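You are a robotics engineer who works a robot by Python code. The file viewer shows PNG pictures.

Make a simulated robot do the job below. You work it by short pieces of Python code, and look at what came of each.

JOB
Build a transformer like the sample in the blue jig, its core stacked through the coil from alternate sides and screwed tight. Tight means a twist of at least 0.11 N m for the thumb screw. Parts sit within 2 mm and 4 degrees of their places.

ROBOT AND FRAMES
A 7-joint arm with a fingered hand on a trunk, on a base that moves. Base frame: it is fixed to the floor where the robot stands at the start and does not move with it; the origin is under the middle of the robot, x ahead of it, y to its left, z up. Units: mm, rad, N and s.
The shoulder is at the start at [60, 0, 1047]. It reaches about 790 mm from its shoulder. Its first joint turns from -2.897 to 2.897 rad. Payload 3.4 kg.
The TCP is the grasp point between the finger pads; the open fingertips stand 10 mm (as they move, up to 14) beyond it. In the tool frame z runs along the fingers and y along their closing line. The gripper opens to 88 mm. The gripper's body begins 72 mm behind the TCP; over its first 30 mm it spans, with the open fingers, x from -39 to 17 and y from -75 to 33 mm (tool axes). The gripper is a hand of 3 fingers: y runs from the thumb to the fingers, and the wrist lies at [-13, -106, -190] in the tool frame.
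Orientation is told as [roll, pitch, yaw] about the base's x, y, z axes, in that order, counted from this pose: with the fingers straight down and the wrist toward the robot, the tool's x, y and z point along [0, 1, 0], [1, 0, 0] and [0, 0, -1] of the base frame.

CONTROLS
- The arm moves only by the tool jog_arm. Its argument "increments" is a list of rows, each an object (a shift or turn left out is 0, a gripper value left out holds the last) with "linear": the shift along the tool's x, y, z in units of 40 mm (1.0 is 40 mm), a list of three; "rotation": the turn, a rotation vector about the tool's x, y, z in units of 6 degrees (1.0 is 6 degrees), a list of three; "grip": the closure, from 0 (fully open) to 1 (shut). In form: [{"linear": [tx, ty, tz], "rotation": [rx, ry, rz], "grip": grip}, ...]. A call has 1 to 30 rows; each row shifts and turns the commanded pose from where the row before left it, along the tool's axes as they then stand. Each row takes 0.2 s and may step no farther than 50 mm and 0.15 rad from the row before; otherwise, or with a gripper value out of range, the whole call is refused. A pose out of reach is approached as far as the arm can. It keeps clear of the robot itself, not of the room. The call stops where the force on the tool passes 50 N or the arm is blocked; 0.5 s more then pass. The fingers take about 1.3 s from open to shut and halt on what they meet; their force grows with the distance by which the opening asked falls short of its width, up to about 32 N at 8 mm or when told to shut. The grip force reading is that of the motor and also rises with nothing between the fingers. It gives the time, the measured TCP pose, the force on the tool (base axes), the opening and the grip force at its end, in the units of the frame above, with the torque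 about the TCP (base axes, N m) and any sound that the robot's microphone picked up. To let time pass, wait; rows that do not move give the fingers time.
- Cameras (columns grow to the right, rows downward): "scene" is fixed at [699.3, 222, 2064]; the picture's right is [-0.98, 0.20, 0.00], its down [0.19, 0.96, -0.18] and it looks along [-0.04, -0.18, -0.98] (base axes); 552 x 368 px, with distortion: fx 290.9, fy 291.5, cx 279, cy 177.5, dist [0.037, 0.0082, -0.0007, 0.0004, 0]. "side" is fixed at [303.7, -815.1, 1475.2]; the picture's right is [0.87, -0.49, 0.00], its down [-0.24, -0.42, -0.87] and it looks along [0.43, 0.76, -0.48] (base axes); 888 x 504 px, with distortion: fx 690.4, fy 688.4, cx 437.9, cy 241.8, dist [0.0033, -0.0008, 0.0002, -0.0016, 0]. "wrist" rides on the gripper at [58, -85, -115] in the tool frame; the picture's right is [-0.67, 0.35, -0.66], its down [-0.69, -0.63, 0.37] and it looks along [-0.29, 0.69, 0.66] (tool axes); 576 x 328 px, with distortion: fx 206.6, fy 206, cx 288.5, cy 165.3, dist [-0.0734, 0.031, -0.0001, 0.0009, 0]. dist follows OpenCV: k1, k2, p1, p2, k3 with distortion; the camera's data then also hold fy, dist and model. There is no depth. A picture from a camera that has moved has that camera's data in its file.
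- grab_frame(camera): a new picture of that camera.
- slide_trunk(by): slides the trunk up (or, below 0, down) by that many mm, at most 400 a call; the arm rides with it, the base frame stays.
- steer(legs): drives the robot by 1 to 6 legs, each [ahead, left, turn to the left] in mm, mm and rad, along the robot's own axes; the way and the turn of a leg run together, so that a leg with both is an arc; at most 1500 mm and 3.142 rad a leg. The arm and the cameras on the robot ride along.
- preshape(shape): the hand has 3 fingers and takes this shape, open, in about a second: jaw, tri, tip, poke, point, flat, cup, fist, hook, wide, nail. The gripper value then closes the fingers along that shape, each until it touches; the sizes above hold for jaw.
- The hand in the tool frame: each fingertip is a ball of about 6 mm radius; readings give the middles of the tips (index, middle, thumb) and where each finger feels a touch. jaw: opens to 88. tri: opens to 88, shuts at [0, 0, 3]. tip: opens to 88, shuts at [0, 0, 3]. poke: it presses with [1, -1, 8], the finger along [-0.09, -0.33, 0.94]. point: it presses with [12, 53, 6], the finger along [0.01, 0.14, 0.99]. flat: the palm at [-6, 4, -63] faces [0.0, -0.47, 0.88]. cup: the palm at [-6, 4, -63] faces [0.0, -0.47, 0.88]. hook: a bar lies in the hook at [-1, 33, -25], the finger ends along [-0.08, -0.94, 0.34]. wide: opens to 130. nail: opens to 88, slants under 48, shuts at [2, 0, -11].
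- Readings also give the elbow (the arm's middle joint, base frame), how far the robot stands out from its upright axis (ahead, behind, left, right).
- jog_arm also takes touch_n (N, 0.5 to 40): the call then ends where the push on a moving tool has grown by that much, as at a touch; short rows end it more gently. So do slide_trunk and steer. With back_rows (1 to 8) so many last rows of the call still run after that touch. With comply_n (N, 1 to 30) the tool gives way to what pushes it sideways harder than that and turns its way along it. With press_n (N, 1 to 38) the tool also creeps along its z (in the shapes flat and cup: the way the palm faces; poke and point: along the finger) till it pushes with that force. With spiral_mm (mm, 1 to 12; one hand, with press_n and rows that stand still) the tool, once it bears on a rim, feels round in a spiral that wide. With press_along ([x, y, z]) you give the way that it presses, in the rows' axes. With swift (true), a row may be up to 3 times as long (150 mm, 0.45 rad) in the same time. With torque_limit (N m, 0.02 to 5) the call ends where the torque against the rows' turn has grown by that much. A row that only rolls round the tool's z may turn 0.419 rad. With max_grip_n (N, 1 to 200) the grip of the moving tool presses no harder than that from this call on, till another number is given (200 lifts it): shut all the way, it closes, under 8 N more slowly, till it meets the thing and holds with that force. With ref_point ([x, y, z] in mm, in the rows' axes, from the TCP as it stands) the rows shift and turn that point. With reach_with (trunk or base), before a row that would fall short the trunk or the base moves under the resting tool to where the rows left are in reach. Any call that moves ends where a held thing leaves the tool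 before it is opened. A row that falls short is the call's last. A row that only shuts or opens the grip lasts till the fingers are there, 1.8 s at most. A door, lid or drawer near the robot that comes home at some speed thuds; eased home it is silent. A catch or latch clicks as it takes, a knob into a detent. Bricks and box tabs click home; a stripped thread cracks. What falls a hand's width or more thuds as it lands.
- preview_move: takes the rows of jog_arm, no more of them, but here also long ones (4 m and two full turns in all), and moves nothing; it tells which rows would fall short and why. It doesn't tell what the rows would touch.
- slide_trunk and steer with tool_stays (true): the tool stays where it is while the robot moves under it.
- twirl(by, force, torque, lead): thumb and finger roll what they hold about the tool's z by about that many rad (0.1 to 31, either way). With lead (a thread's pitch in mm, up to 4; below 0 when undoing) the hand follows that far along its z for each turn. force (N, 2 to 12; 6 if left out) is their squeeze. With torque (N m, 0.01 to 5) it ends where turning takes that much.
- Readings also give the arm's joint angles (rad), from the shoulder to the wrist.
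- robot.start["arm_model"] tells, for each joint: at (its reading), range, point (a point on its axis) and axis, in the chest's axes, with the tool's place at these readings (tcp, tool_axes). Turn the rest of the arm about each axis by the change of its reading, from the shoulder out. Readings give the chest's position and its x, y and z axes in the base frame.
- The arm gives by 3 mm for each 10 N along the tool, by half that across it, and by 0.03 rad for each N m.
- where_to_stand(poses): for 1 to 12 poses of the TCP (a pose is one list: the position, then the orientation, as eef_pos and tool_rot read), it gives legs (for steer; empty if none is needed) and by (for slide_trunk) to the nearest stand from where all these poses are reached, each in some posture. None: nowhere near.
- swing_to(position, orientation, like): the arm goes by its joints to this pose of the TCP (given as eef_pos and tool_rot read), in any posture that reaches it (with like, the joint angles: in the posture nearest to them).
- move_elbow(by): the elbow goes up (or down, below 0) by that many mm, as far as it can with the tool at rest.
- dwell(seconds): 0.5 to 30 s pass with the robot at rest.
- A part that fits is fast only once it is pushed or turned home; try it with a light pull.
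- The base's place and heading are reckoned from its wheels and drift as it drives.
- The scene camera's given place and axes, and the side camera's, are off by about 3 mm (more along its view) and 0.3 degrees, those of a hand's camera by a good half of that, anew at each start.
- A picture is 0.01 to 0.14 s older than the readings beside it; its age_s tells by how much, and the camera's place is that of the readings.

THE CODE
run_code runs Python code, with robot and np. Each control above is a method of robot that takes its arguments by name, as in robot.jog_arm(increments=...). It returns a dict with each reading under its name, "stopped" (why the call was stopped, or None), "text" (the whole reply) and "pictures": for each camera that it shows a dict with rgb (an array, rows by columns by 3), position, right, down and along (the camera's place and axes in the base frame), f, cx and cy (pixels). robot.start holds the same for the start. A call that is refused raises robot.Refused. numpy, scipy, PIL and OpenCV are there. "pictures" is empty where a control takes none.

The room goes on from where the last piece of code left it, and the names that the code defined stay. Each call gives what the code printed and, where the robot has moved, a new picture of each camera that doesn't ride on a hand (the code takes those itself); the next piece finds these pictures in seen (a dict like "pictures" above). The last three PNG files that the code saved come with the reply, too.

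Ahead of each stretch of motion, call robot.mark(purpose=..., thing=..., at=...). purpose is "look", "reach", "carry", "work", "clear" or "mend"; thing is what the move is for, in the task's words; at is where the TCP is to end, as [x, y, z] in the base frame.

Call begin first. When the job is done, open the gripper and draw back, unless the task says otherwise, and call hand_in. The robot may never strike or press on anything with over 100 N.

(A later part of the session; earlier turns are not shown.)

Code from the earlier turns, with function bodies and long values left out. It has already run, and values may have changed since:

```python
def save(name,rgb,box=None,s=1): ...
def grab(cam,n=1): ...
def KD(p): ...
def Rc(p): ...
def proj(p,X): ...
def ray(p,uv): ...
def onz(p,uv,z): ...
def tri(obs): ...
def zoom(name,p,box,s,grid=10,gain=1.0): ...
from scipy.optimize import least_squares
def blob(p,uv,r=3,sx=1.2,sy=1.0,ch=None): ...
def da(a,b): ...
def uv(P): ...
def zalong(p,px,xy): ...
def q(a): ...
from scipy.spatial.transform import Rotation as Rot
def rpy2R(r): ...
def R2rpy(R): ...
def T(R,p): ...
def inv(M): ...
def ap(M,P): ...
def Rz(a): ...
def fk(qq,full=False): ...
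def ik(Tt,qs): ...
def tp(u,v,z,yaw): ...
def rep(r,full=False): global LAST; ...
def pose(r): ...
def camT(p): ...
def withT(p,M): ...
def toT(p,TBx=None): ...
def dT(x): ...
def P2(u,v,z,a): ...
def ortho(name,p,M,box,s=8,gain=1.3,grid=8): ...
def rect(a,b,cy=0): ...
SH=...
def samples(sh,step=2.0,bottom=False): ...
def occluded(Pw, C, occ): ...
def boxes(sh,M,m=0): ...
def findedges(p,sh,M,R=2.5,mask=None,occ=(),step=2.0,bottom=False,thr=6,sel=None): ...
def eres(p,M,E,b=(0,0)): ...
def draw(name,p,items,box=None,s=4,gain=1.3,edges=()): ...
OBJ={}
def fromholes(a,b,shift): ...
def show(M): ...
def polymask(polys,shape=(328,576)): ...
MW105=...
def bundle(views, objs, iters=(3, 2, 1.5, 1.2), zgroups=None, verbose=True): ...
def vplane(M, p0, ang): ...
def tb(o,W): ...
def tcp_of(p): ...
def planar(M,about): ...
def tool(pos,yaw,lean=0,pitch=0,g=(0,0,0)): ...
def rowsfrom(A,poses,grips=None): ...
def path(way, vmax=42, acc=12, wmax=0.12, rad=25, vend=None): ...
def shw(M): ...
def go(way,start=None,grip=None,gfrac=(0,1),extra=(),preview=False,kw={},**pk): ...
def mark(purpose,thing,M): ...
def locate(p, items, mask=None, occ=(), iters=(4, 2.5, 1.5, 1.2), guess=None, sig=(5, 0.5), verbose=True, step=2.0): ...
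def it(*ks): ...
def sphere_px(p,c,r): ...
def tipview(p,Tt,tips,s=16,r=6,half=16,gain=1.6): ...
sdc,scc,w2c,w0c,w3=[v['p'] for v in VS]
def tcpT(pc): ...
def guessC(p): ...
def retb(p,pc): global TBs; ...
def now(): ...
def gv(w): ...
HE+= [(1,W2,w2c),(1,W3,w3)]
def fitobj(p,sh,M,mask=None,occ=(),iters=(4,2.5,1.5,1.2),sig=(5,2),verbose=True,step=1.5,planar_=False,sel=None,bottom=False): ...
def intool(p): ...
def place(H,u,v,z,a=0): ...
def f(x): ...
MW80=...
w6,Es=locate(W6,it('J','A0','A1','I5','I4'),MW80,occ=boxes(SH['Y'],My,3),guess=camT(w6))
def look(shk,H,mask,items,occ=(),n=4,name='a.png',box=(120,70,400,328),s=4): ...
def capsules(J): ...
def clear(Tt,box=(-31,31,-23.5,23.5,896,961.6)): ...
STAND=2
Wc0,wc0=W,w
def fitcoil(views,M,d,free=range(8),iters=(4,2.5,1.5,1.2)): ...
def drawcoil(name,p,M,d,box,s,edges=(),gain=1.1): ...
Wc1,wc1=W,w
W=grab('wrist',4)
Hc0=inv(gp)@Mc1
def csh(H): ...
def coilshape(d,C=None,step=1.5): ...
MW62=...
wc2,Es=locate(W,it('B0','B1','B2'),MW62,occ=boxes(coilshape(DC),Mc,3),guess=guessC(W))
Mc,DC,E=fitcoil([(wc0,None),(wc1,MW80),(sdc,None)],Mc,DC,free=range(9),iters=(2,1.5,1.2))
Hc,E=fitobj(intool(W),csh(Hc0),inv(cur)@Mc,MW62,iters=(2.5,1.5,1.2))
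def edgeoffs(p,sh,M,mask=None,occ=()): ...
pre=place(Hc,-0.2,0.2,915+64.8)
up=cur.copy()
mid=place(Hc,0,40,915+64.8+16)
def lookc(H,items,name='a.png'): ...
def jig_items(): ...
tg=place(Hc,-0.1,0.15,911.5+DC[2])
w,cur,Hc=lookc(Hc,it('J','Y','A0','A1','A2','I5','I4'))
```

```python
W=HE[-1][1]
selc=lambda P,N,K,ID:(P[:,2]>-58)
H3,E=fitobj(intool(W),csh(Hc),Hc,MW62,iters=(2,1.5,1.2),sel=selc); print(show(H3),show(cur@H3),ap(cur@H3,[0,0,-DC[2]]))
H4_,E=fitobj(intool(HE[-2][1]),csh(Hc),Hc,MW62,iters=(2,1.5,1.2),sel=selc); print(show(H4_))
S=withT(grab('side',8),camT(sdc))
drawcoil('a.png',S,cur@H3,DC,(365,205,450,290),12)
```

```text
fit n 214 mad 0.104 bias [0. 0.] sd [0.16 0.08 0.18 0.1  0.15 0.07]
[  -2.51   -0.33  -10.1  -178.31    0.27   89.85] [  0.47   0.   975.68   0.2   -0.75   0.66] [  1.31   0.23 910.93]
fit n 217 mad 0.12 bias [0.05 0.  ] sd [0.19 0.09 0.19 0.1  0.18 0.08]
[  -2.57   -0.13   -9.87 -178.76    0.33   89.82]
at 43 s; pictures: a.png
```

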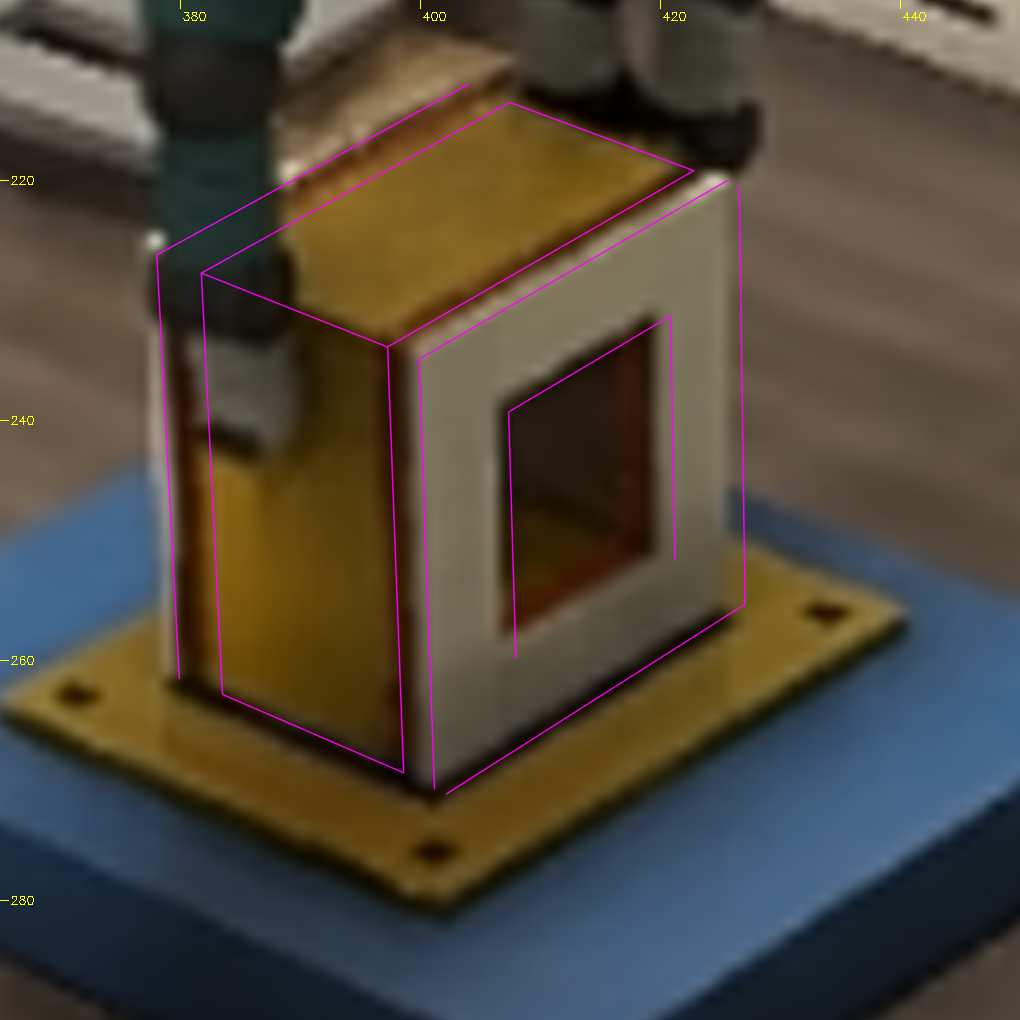

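```python
def fitmulti(views,shf,M,iters=(3,2,1.5,1.2),sig=(5,2),verbose=True,dof=(1,1,1,1,1,1),bsig=0.15):
    # views: (p,mask,occ,weight,sel); shf(C local)->shape
    M0=M.copy(); dof=np.array(dof,float)
    for R in iters:
        Es=[]
        for p,mask,occ,wt,sel in views:
            sh=shf(ap(inv(M),p['position'])) if callable(shf) else shf
            Es.append(findedges(p,sh,M,R,mask,occ,step=1.5,sel=sel))
        def mk(x): return M@dT(x[:6]*dof*[1,1,1,1e-2,1e-2,1e-2])
        def f(x):
            Mn=mk(x); D=inv(M0)@Mn
            return np.concatenate([eres(v[0],Mn,E,x[6+2*i:8+2*i])*E['w']*v[3]/0.25 for i,(v,E) in enumerate(zip(views,Es)) if E is not None]+[D[:3,3]/sig[0],Rot.from_matrix(D[:3,:3]).as_rotvec()/np.radians(sig[1]),x[6:]/bsig,x[:6]*1e-3])
        s=least_squares(f,np.zeros(6+2*len(views)),loss='soft_l1',max_nfev=20); M=mk(s.x)
    if verbose:
        print('fitmulti',[(len(E['P']),round(float(np.median(np.abs(eres(v[0],M,E,s.x[6+2*i:8+2*i])))),3)) for i,(v,E) in enumerate(zip(views,Es)) if E is not None],'bias',s.x[6:])
    return M,Es
S2,Es=locate(S,it('J','Y','A0','A1','A2','I0','I1','I2','G'),occ=boxes(coilshape(DC),cur@H3,4),guess=camT(sdc),sig=(0.5,0.03))
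print(proj(S2,[[0,0,940]])-proj(S,[[0,0,940]]))
mS=polymask([[(376,200),(391,200),(391,244),(380,244)],[(405,195),(430,195),(430,220),(422,219),(405,212)]],(504,888))
M,Es=fitmulti([(w,MW62,(),1,selc),(S,mS,(),1,None)],lambda C:coilshape(DC,C),cur@H3); print(show(M),ap(M,[0,0,-DC[2]]),show(inv(cur)@M))
drawcoil('a.png',S,M,DC,(365,205,450,290),12,[Es[1]])
drawcoil('b.png',w,M,DC,(180,130,340,280),7,[Es[0]])
```

```text
locate n 1794 mad 0.103 bias [0.03 0.04] dpos [ 0.04 -0.04 -0.01] drot [ 0.01  0.   -0.  ]
[[-0.03  0.05]]
fitmulti [(206, 0.114), (309, 0.145)] bias [-0.1   0.   -0.04  0.  ]
[ -0.76   0.65 977.26   0.37  -0.32   0.32] [ -0.4    1.07 912.51] [  -1.89   -1.53  -11.71 -178.14   -0.17   90.18]
at 43 s; pictures: a.png, b.png
```

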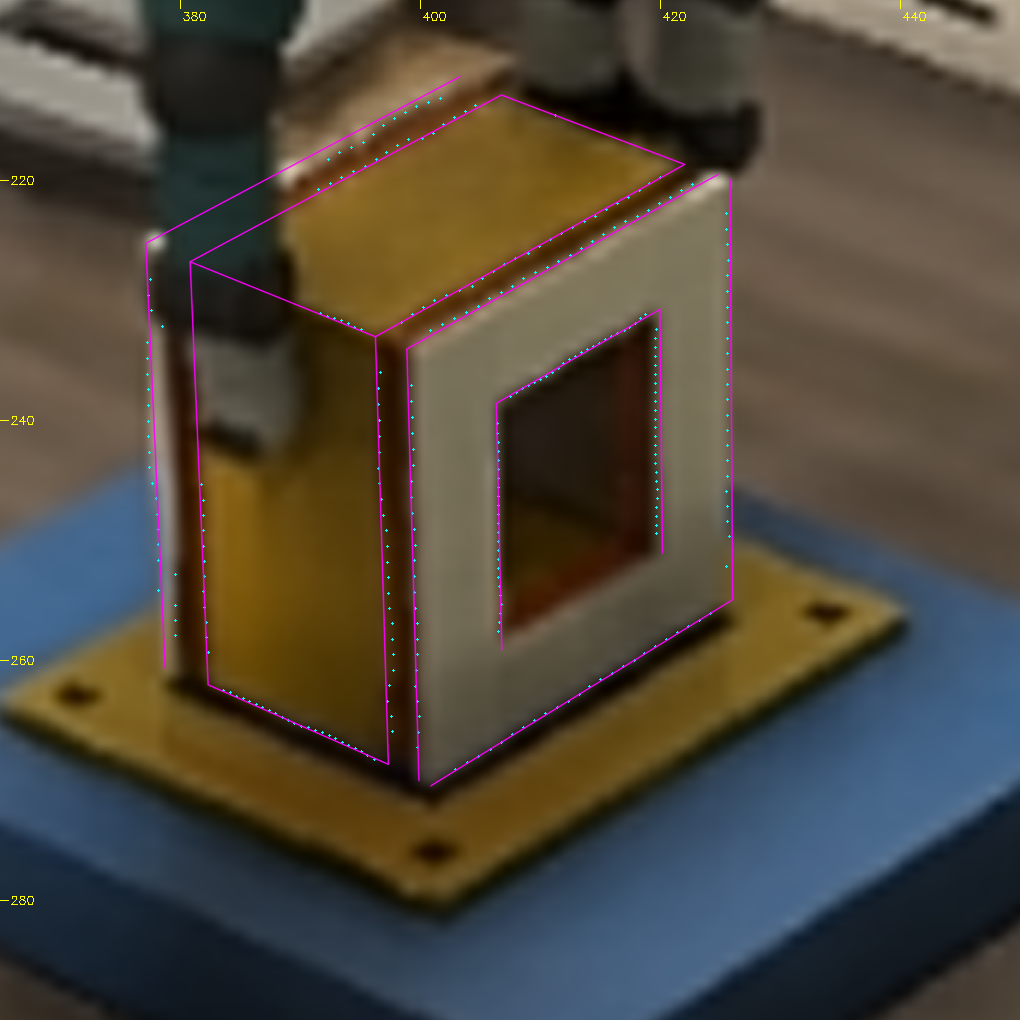

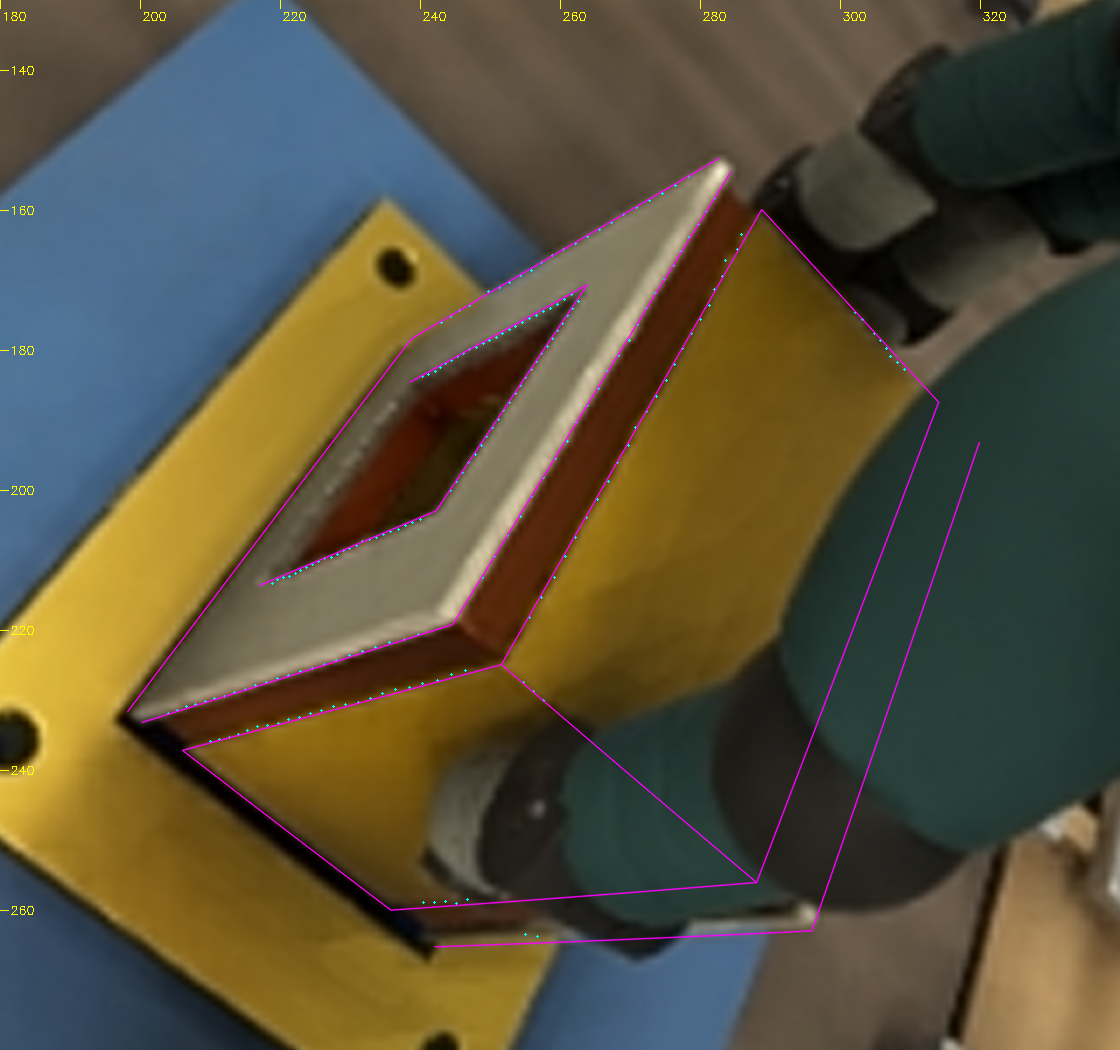

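```python
def fitcoil6(views,M,d,free=range(9),iters=(1.5,1.2,1.0)):
    d=np.array(d,float); free=list(free)
    for R in iters:
        Es=[]
        for p,mask,sel in views:
            C=ap(inv(M),p['position']); sh=coilshape(d,C); E=findedges(p,sh,M,R,mask,sel=sel)
            idx=[int(np.argmin(np.abs(sh['samp'][0]-x).sum(1))) for x in E['P']]; Es.append((p,C,E,idx))
        def un(x):
            dd=d.copy(); dd[free]+=x[6:]; return M@dT(x[:6]*[1,1,1,.01,.01,.01]),dd
        def f(x):
            Mn,dd=un(x); r=[]
            for p,C,E,idx in Es:
                E2=dict(E); E2['P']=coilshape(dd,C)['samp'][0][idx]; r.append(eres(p,Mn,E2)*E['w']/0.25)
            return np.concatenate(r+[x*0.3])
        s=least_squares(f,np.zeros(6+len(free)),loss='soft_l1',max_nfev=15); M,d=un(s.x)
    print(show(M),d,'mad',np.median(np.abs(s.fun))*.25)
    return M,d,[e[2] for e in Es]
M2,D2,Es=fitcoil6([(w,MW62,selc),(S,mS,None)],M,DC,free=[0,1,2,3,4,6,7,8]); print(ap(M2,[0,0,-D2[2]]))
```

```text
[ -0.48   0.82 976.98   0.4   -0.33   0.65] [30.57 23.22 64.78 16.14 13.82 50.81 15.98  0.1   1.89] mad 0.08439347630356331
[ -0.11   1.27 912.2 ]
at 43 s; pictures: none, as the robot has not moved
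```

```python
DC=D2.copy(); Hc=inv(cur)@M2
a=place(Hc,-0.1,0.1,911.2+DC[2]); b=place(Hc,-0.1,0.1,894.5+DC[2])
mark('carry','coil',b)
rows=rowsfrom(cur,[a,a]+path([a,b],vmax=2,acc=1.5,vend=0.5))
r=robot.jog_arm(increments=rows,touch_n=4); rep(r)
def lookc2(H):
    W=grab('wrist',4); S=withT(grab('side',6),camT(sdc)); g=withT(W,guessC(W))
    w,Es=locate(W,it('J','Y','A0','A1','A2','I5','I4'),MW62,occ=boxes(coilshape(DC),tcpT(g)@H,3),guess=guessC(W)); HE.append((STAND,W,w)); cur=retb(W,w)
    M,Es=fitmulti([(w,MW62,(),1,sel9),(S,None,(),1,sel9)],lambda C:coilshape(DC,C),cur@H); print('coil',show(M),'bottom',ap(M,[0,0,-DC[2]]),'hand',show(inv(cur)@M))
    drawcoil('a.png',S,M,DC,(365,205,450,290),11,[Es[1]]); drawcoil('b.png',w,M,DC,(160,130,340,290),6,[Es[0]])
    return cur,M
sel9=lambda P,N,K,ID:(P[:,2]>-48)
cur,Mc=lookc2(Hc)
```

```text
t 44.8 pos [726.7, 58.5, 956.6] rot [-0.035, -0.003, 0.374] F [-0.5, -0.3, -3.0] M [-0.03, 0.03, 0.04] w 54.1 gf 13.7 stop stopped in row 9: the force on the tool changed by as much as was asked; the commanded pose now lies on the row's line, as far along as the tool got
   touch [[4.4, 29.5, 2.9], [-9.6, 30.1, 3.4], [0.0, -32.6, 2.1]]
   joints allow a turn about the tool's z of [3.84, -3.491]
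   stopped in row 9 the force on the tool changed by as much as was asked; the commanded pose now lies on the row's line, as far along as the tool got
locate n 841 mad 0.118 bias [-0.02 -0.03] dpos [-1.45  0.57 -1.15] drot [ 0.02 -0.11 -0.  ]
fitmulti [(188, 0.097), (290, 0.124)] bias [-0.04  0.    0.05  0.  ]
coil [ -0.39   0.49 969.98   0.05   0.45   0.05] bottom [ -0.9    0.54 905.2 ] hand [  -1.77   -0.9   -11.73 -177.9    -0.45   89.72]
at 45 s; pictures: scene, side, a.png, b.png
```

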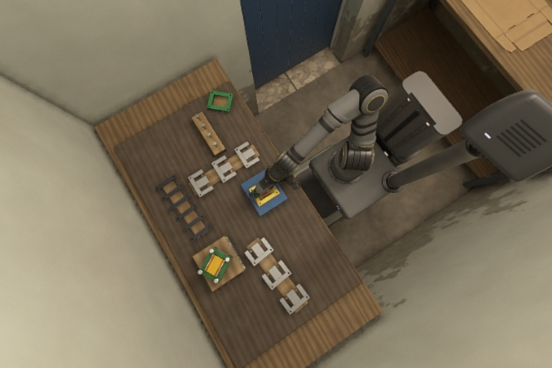

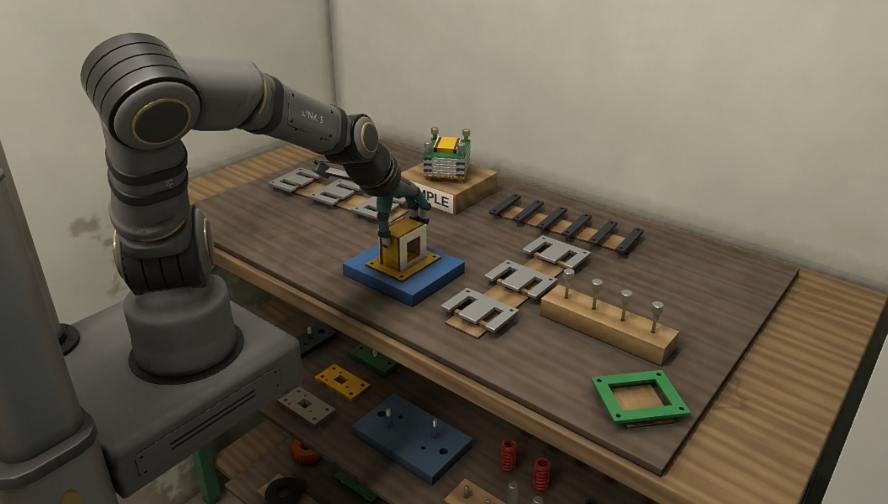

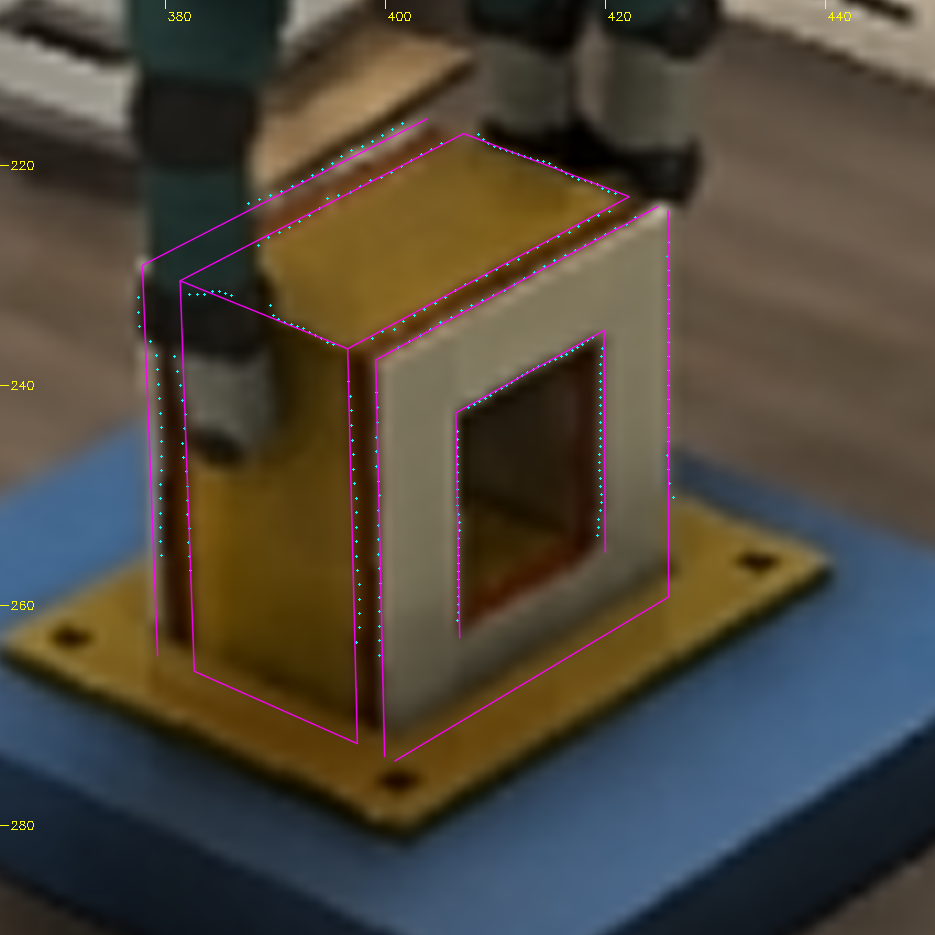

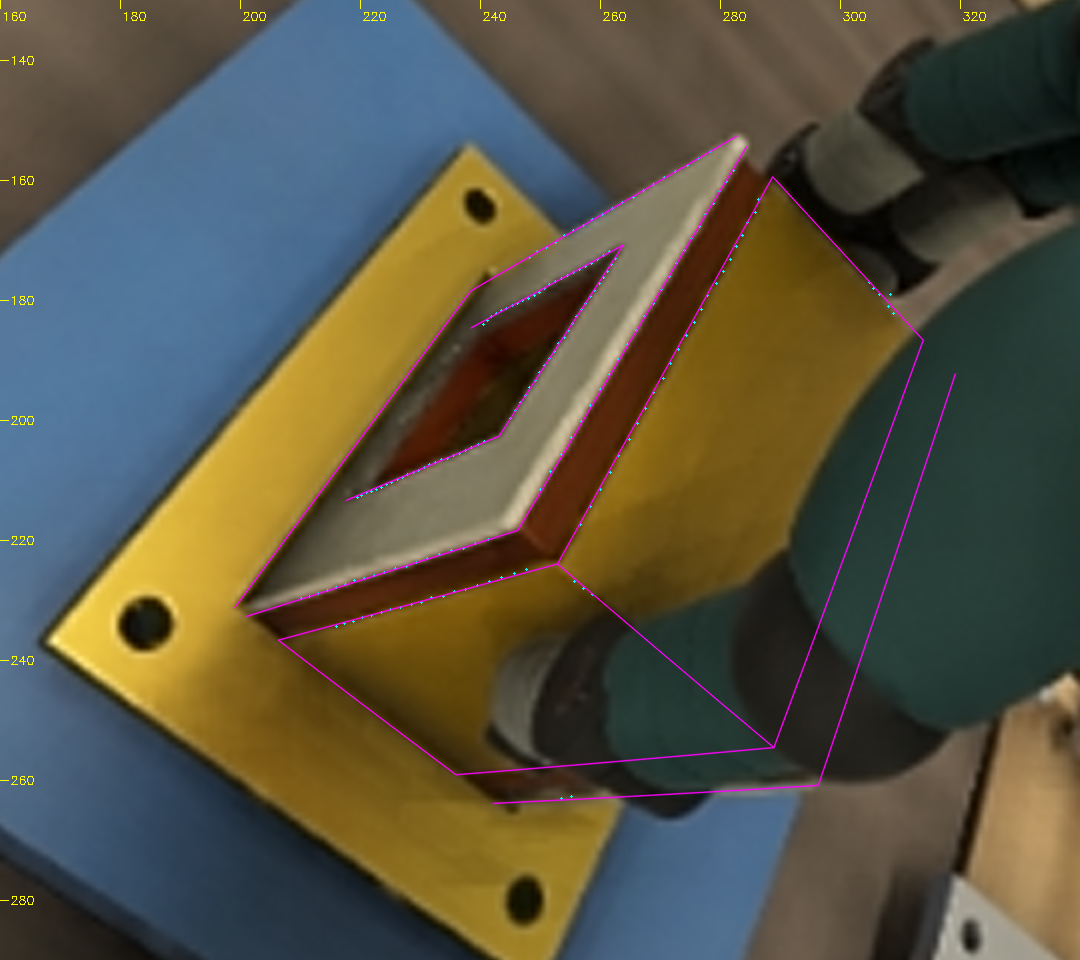

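```python
a=cur.copy(); a[:3,3]+=[1.0,-0.55,0.3]; b=a.copy(); b[2,3]-=11.3
rows=rowsfrom(cur,[a,a]+path([a,b],vmax=1.6,acc=1.0,vend=0.5))
r=robot.jog_arm(increments=rows,touch_n=4); rep(r)
cur,Mc=lookc2(inv(cur)@Mc)
```

```text
t 47.8 pos [726.0, 58.4, 947.5] rot [-0.035, -0.003, 0.375] F [-1.4, 0.8, -2.2] M [0.0, 0.01, 0.02] w 54.0 gf 14.4 stop stopped in row 12: the force on the tool changed by as much as was asked; the commanded pose now lies on the row's line, as far along as the tool got
   touch [[4.9, 30.1, 3.5], [-8.8, 29.5, 2.8], [0.6, -31.8, 1.5]]
   joints allow a turn about the tool's z of [3.84, -3.491]
   stopped in row 12 the force on the tool changed by as much as was asked; the commanded pose now lies on the row's line, as far along as the tool got
locate n 842 mad 0.108 bias [-0.02 -0.04] dpos [ 0.66 -0.5  -0.27] drot [-0.03 -0.12 -0.01]
fitmulti [(185, 0.098), (287, 0.157)] bias [-0.02  0.    0.02  0.  ]
coil [  0.79   0.37 960.89  -0.09   0.15   0.07] bottom [  0.63   0.26 896.11] hand [  -1.53   -0.96  -11.51 -178.03   -0.25   89.76]
at 48 s; pictures: scene, side, a.png, b.png
```

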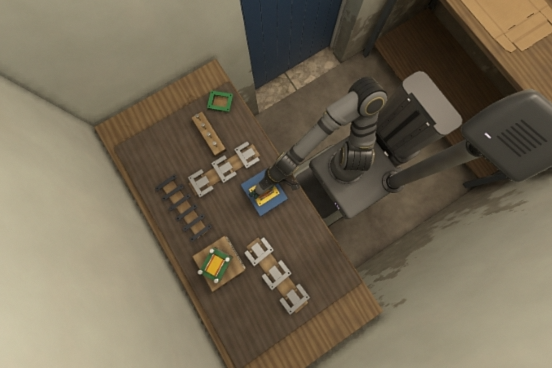

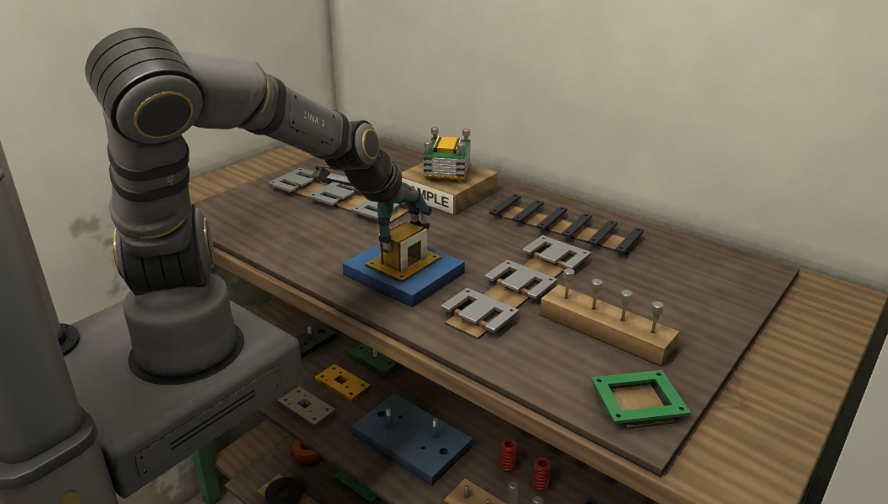

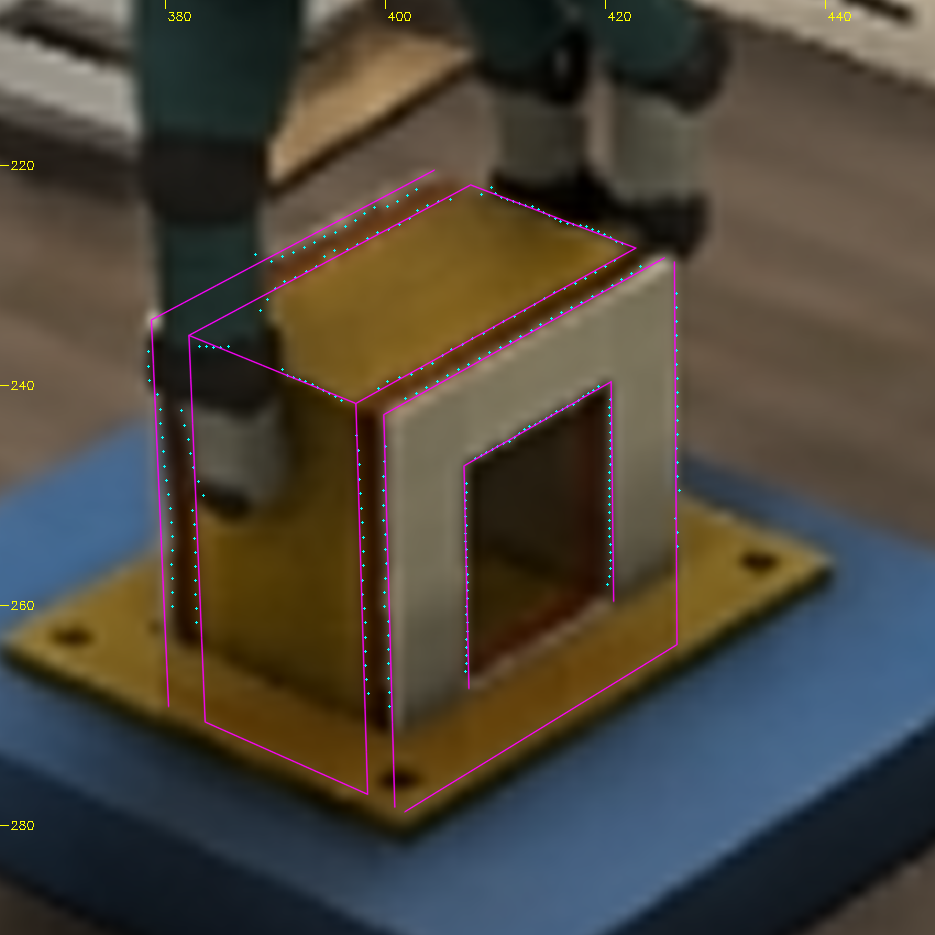

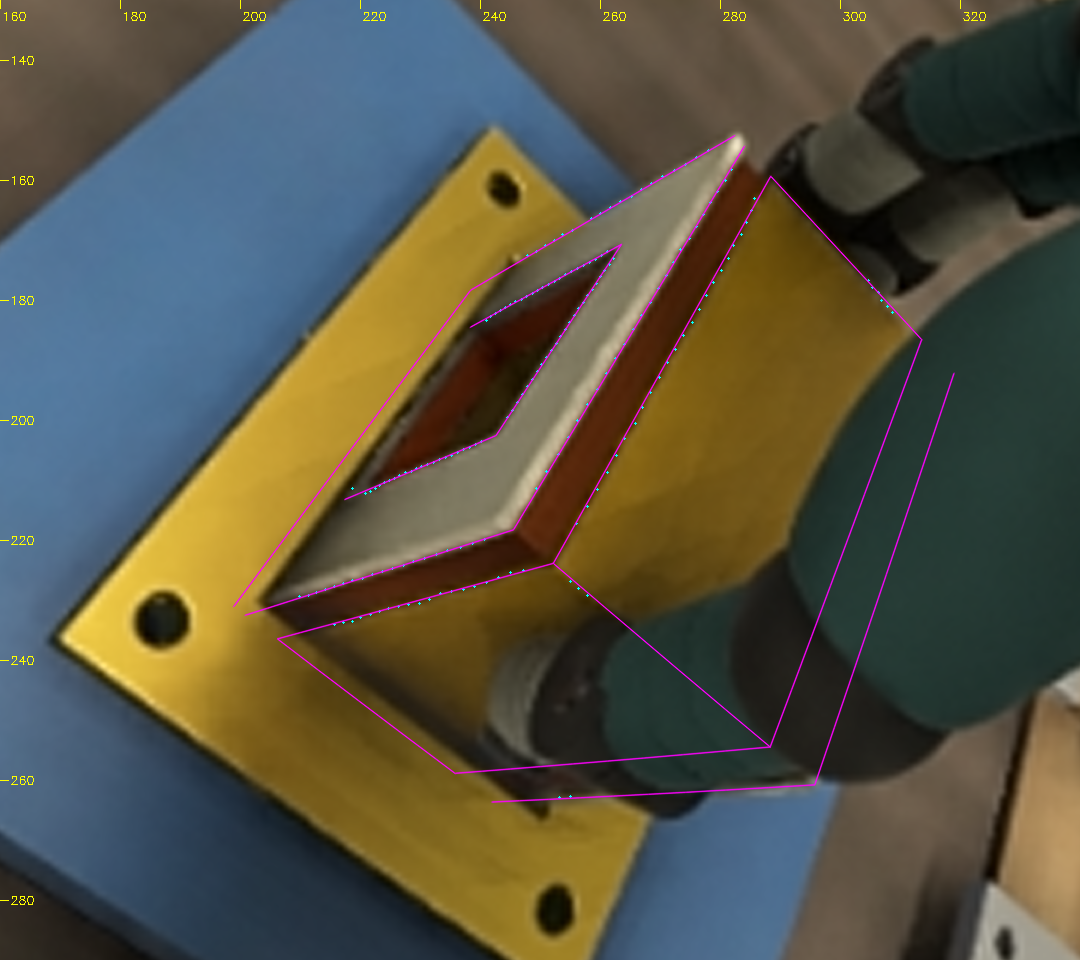

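```python
a=cur.copy(); a[:3,3]+=[-0.95,0,0.5]; b=a.copy(); b[2,3]-=0.7
rows=rowsfrom(cur,[a,a,b,b])
r=robot.jog_arm(increments=rows); rep(r)
cur,Mc=lookc2(inv(cur)@Mc)
```

```text
t 48.6 pos [725.8, 58.4, 947.5] rot [-0.035, -0.003, 0.375] F [0.6, 0.1, -3.2] M [-0.01, -0.03, 0.01] w 54.0 gf 13.9 stop None
   touch [[4.2, 30.0, 2.8], [-9.2, 30.3, 3.4], [-0.2, -31.9, 1.9]]
   joints allow a turn about the tool's z of [3.84, -3.491]
locate n 841 mad 0.111 bias [-0.02 -0.01] dpos [-0.23  0.04 -0.27] drot [-0.04 -0.13  0.  ]
fitmulti [(186, 0.104), (287, 0.156)] bias [-0.02  0.    0.04  0.  ]
coil [  0.66   0.32 960.89  -0.15   0.03   0.1 ] bottom [  0.62   0.15 896.11] hand [  -1.63   -0.89  -11.49 -178.08   -0.18   89.72]
at 49 s; pictures: scene, side, a.png, b.png
```

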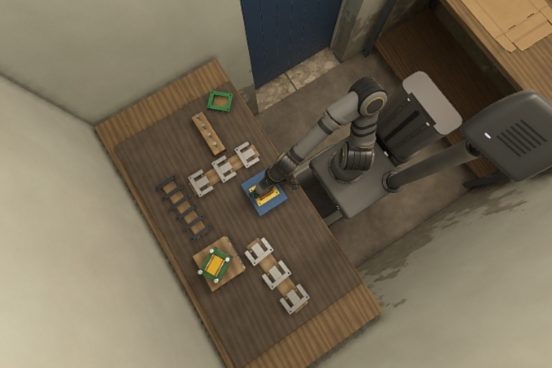

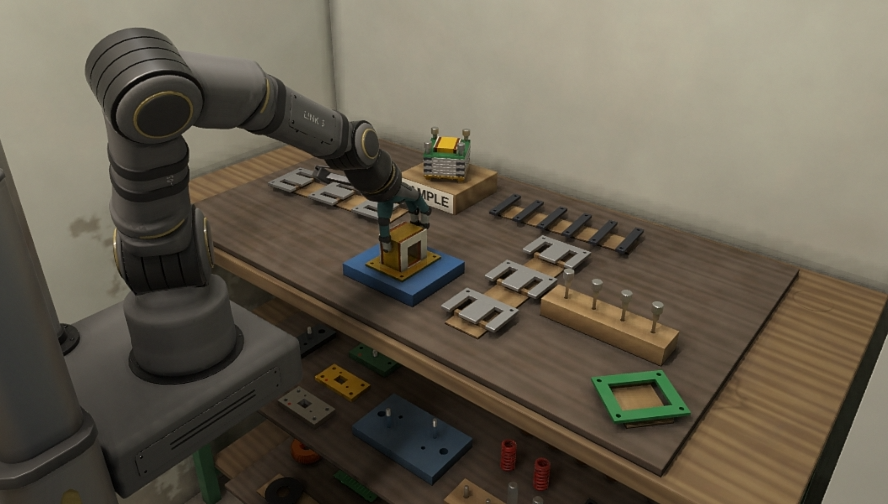

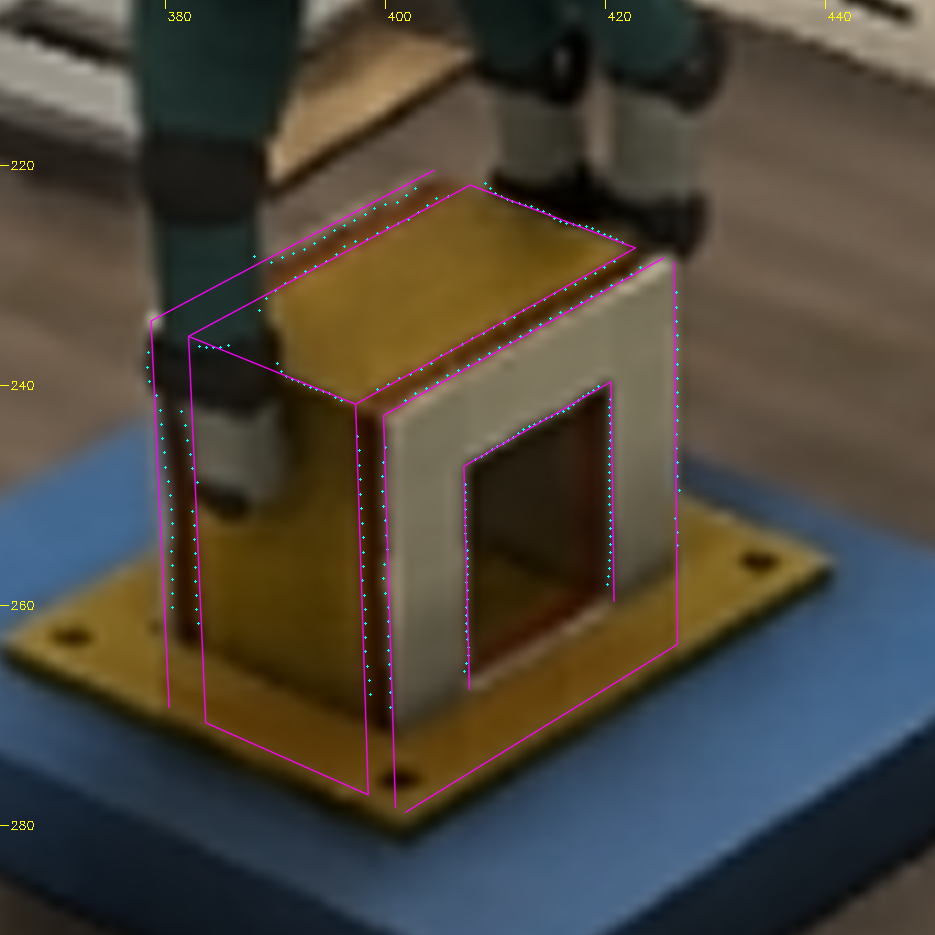

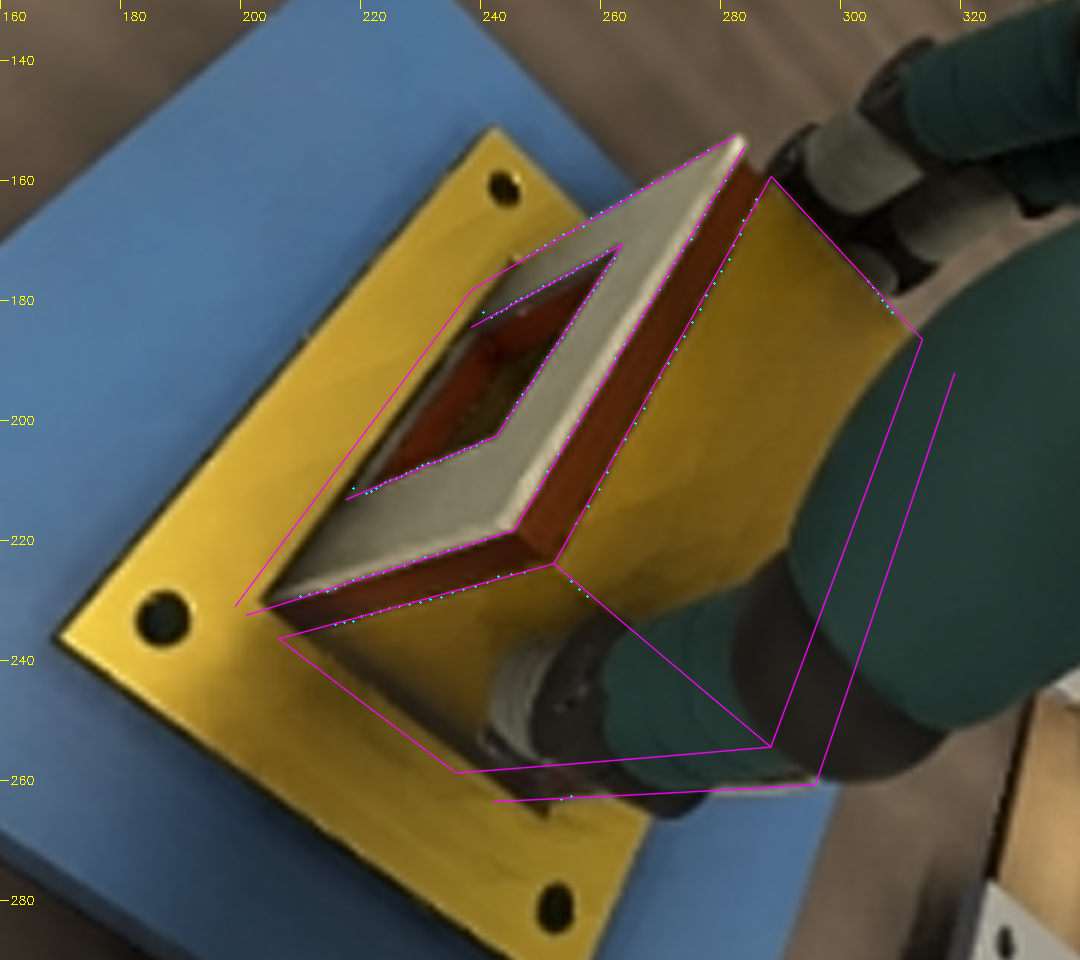

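```python
a=cur.copy(); a[:3,3]+=[-0.9,0,0.6]; b=a.copy(); b[2,3]-=0.5
rows=rowsfrom(cur,[a,a,b,b])
r=robot.jog_arm(increments=rows); rep(r)
cur,Mc=lookc2(inv(cur)@Mc)
import os
for f_ in ('a.png','b.png'): os.remove(f_)
```

```text
t 49.5 pos [725.5, 57.8, 949.2] rot [-0.035, -0.005, 0.375] F [1.9, 0.7, -4.1] M [0.03, -0.06, 0.01] w 54.0 gf 14.5 stop None
   touch [[5.3, 30.6, 3.1], [-8.5, 31.8, 3.5], [-0.9, -30.8, 1.8]]
   joints allow a turn about the tool's z of [3.84, -3.491]
locate n 843 mad 0.119 bias [-0.02 -0.04] dpos [-0.87 -0.47  0.2 ] drot [-0.01 -0.06 -0.08]
fitmulti [(180, 0.116), (283, 0.146)] bias [-0.02  0.    0.    0.  ]
coil [ -0.26  -0.12 960.89  -0.17   0.     0.28] bottom [ -0.26  -0.31 896.11] hand [  -1.79   -0.61  -11.4  -178.1    -0.18   89.54]
at 50 s; pictures: scene, side
```

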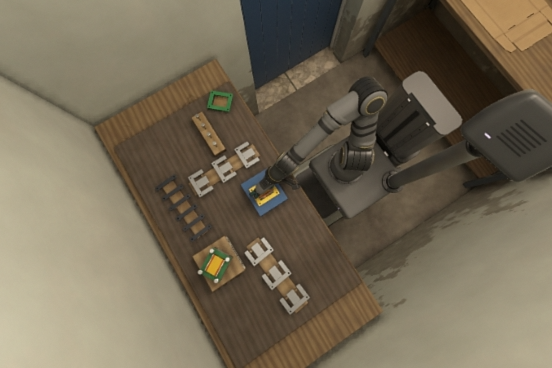

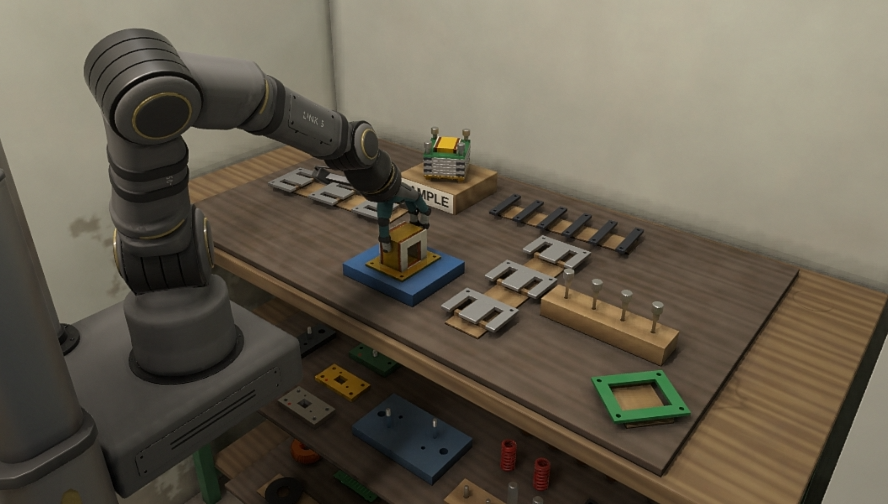

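```python
MC=Mc.copy()
G96=np.array([-1.3,-0.9,0.7])
def gpose(k,depth,yl=0,lean=0,up=0,pitch=-0.7):
    s_,M=OBJ[k]; a=show(M)[5]
    if k[0]=='B': a+=180
    P=ap(M,[0,yl,-depth+up]); return tool(P,a,lean,pitch,G96)
up=cur.copy(); up[2,3]+=30
mark('clear','coil',up)
r=robot.jog_arm(increments=[{'grip':gv(76)}]); rep(r)
pre=gpose('I5',3.5,lean=-4,up=20)
m1=tool([120,0,982],2,-3,-0.5); m2=gpose('I5',3.5,lean=-4,up=45); m2[0,3]-=25
mark('reach','I plate',pre)
r=go([up,m1,m2,pre],start=cur,grip=gv(107),gfrac=(0.3,1),vmax=40,acc=9,rad=18)
def lookpick(k,others,mask=MW105,occ=(),name='a.png',box=(60,40,400,328),s=3.5):
    W=grab('wrist',4)
    w,Es=locate(W,it(k,*others),mask,occ=occ,guess=guessC(W),iters=(6,4,2.5,1.5,1.2)); HE.append((STAND,W,w)); cur=retb(W,w)
    M,E=fitobj(w,SH[OBJ[k][0]],OBJ[k][1],mask,planar_=True,iters=(2,1.2)); print(k,'moved',show(inv(OBJ[k][1])@M),'tcp',shw(cur)); OBJ[k]=(OBJ[k][0],M)
    if name: draw(name,w,it(k,*others),box,s,edges=Es)
    return w,cur
w,cur=lookpick('I5',['I4','I3','I2','I1'])
print(edgeoffs(w,SH['I'],OBJ['I5'][1],MW105))
```

```text
t 50.7 pos [725.1, 57.8, 949.2] rot [-0.035, -0.004, 0.375] F [-0.3, -0.5, -0.1] M [-0.02, 0.01, 0.05] w 75.8 gf 0.1 stop None
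   mean force [0.51, 0.34, -1.17]
   joints allow a turn about the tool's z of [3.84, -3.491]
t 53.8 pos [1000.0, 169.5, 916.0] rot [-0.066, -0.011, 0.452] F [-0.3, -0.9, -0.2] M [-0.05, 0.0, 0.02] w 107.1 gf 0.1 stop None
   joints allow a turn about the tool's z of [0.873, -0.349]
  now [297.39   3.59 915.57  -3.84  -0.49   4.1 ] err [ 0.15 -0.43 -2.04] q [-2.56 -1.15 -2.19  0.92 -0.99  0.75  0.11] tips [[5.1, 60.9, -3.5], [-9.1, 60.3, -2.4], [0.0, -59.9, -3.7]]
locate n 345 mad 0.112 bias [-0.1   0.14] dpos [-0.8   1.14  0.34] drot [ 0.02 -0.05  0.21]
fit n 117 mad 0.065 bias [-0.18  0.08] sd [   0.09    0.04 1000.    570.    570.      0.08]
I5 moved [ 0.14 -0.    0.    0.    0.    0.15] tcp [296.9    5.09 915.98  -3.83  -0.55   4.31]
{0: (-0.21, 26), 1: (-0.6, 5), 2: (-0.14, 60), 4: (0.03, 12), 5: (0.08, 14)}
at 54 s; pictures: scene, side, a.png
```

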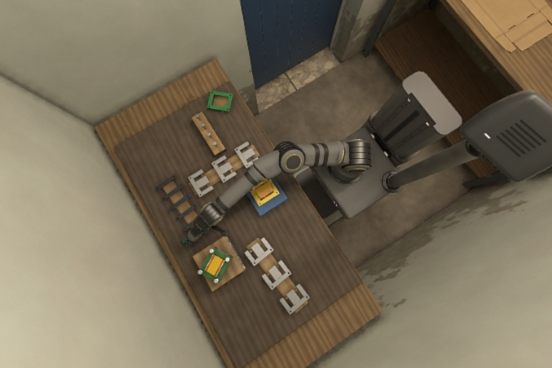

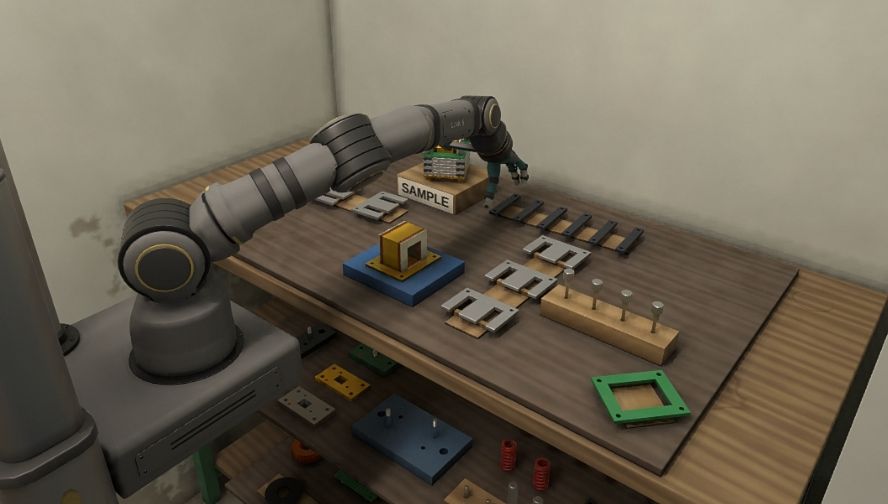

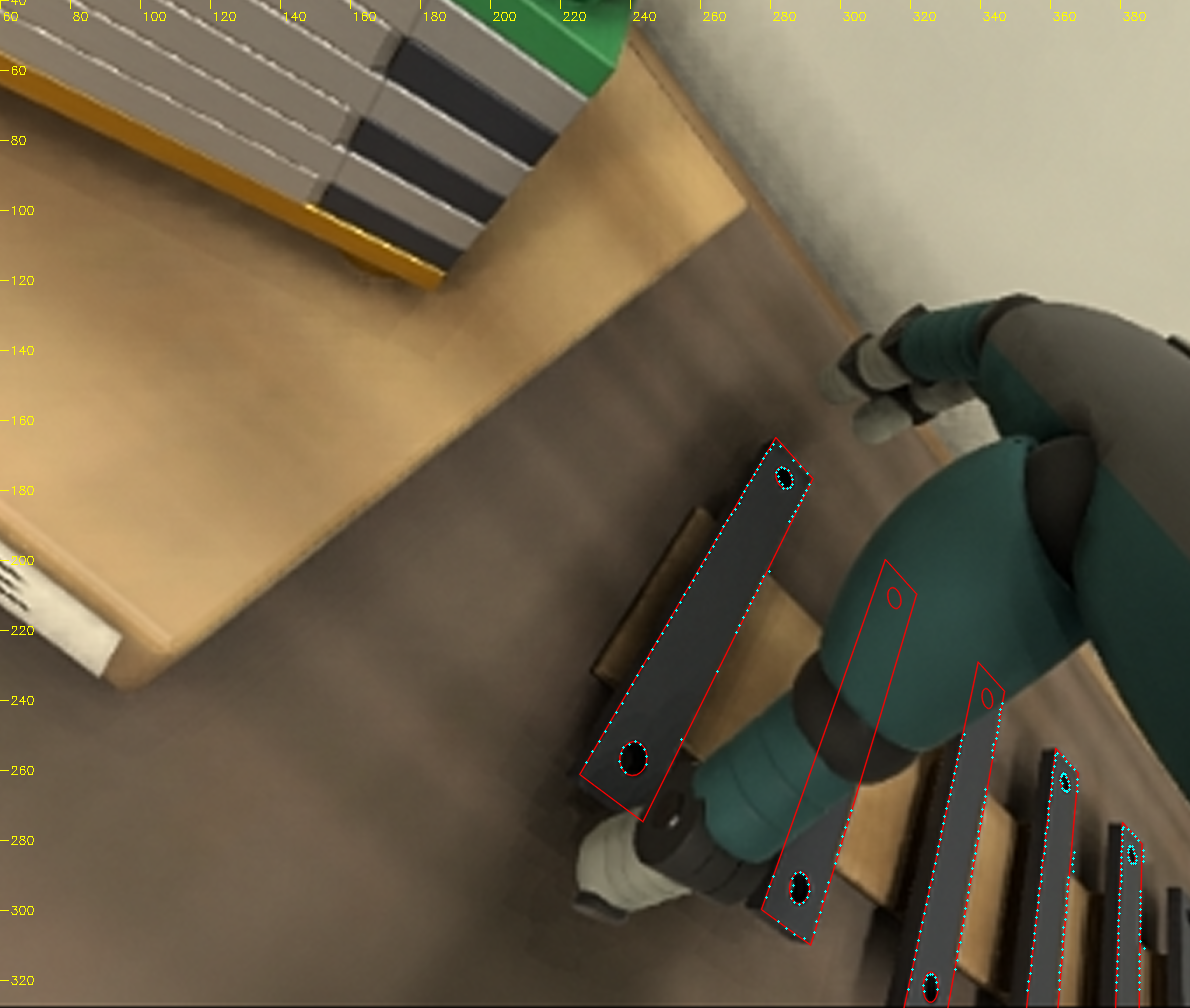

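```python
gp=gpose('I5',3.7,lean=-4)
mark('reach','I plate',gp)
r=go([gp],start=cur,vmax=8,acc=4)
w,cur=lookpick('I5',['I4','I3','I2','I1'],box=(180,110,400,328),s=4.5)
print('grasp point in part',ap(inv(OBJ['I5'][1])@cur,G96),shw(gp))
```

```text
t 54.9 pos [1001.3, 169.1, 896.9] rot [-0.066, -0.011, 0.452] F [1.0, 0.6, 0.2] M [-0.01, 0.02, 0.03] w 107.1 gf 0.0 stop None
   joints allow a turn about the tool's z of [0.873, -0.349]
  now [297.81   4.18 899.16  -3.85  -0.55   4.28] err [0.44 0.15 1.75] q [-2.56 -1.18 -2.2   0.93 -1.01  0.71  0.12] tips [[5.1, 60.9, -3.5], [-9.1, 60.3, -2.4], [0.0, -59.9, -3.7]]
locate n 371 mad 0.133 bias [-0.08  0.12] dpos [-0.33 -0.12 -0.89] drot [ 0.09 -0.03  0.05]
fit n 115 mad 0.086 bias [-0.24  0.09] sd [   0.18    0.04 1000.    570.    570.      0.1 ]
I5 moved [ 0.16 -0.02  0.    0.    0.    0.04] tcp [297.6    4.31 898.24  -3.76  -0.59   4.33]
grasp point in part [ 0.08  0.29 -2.88] [297.37   4.03 897.41  -4.    -0.7    4.37]
at 55 s; pictures: scene, side, a.png
```

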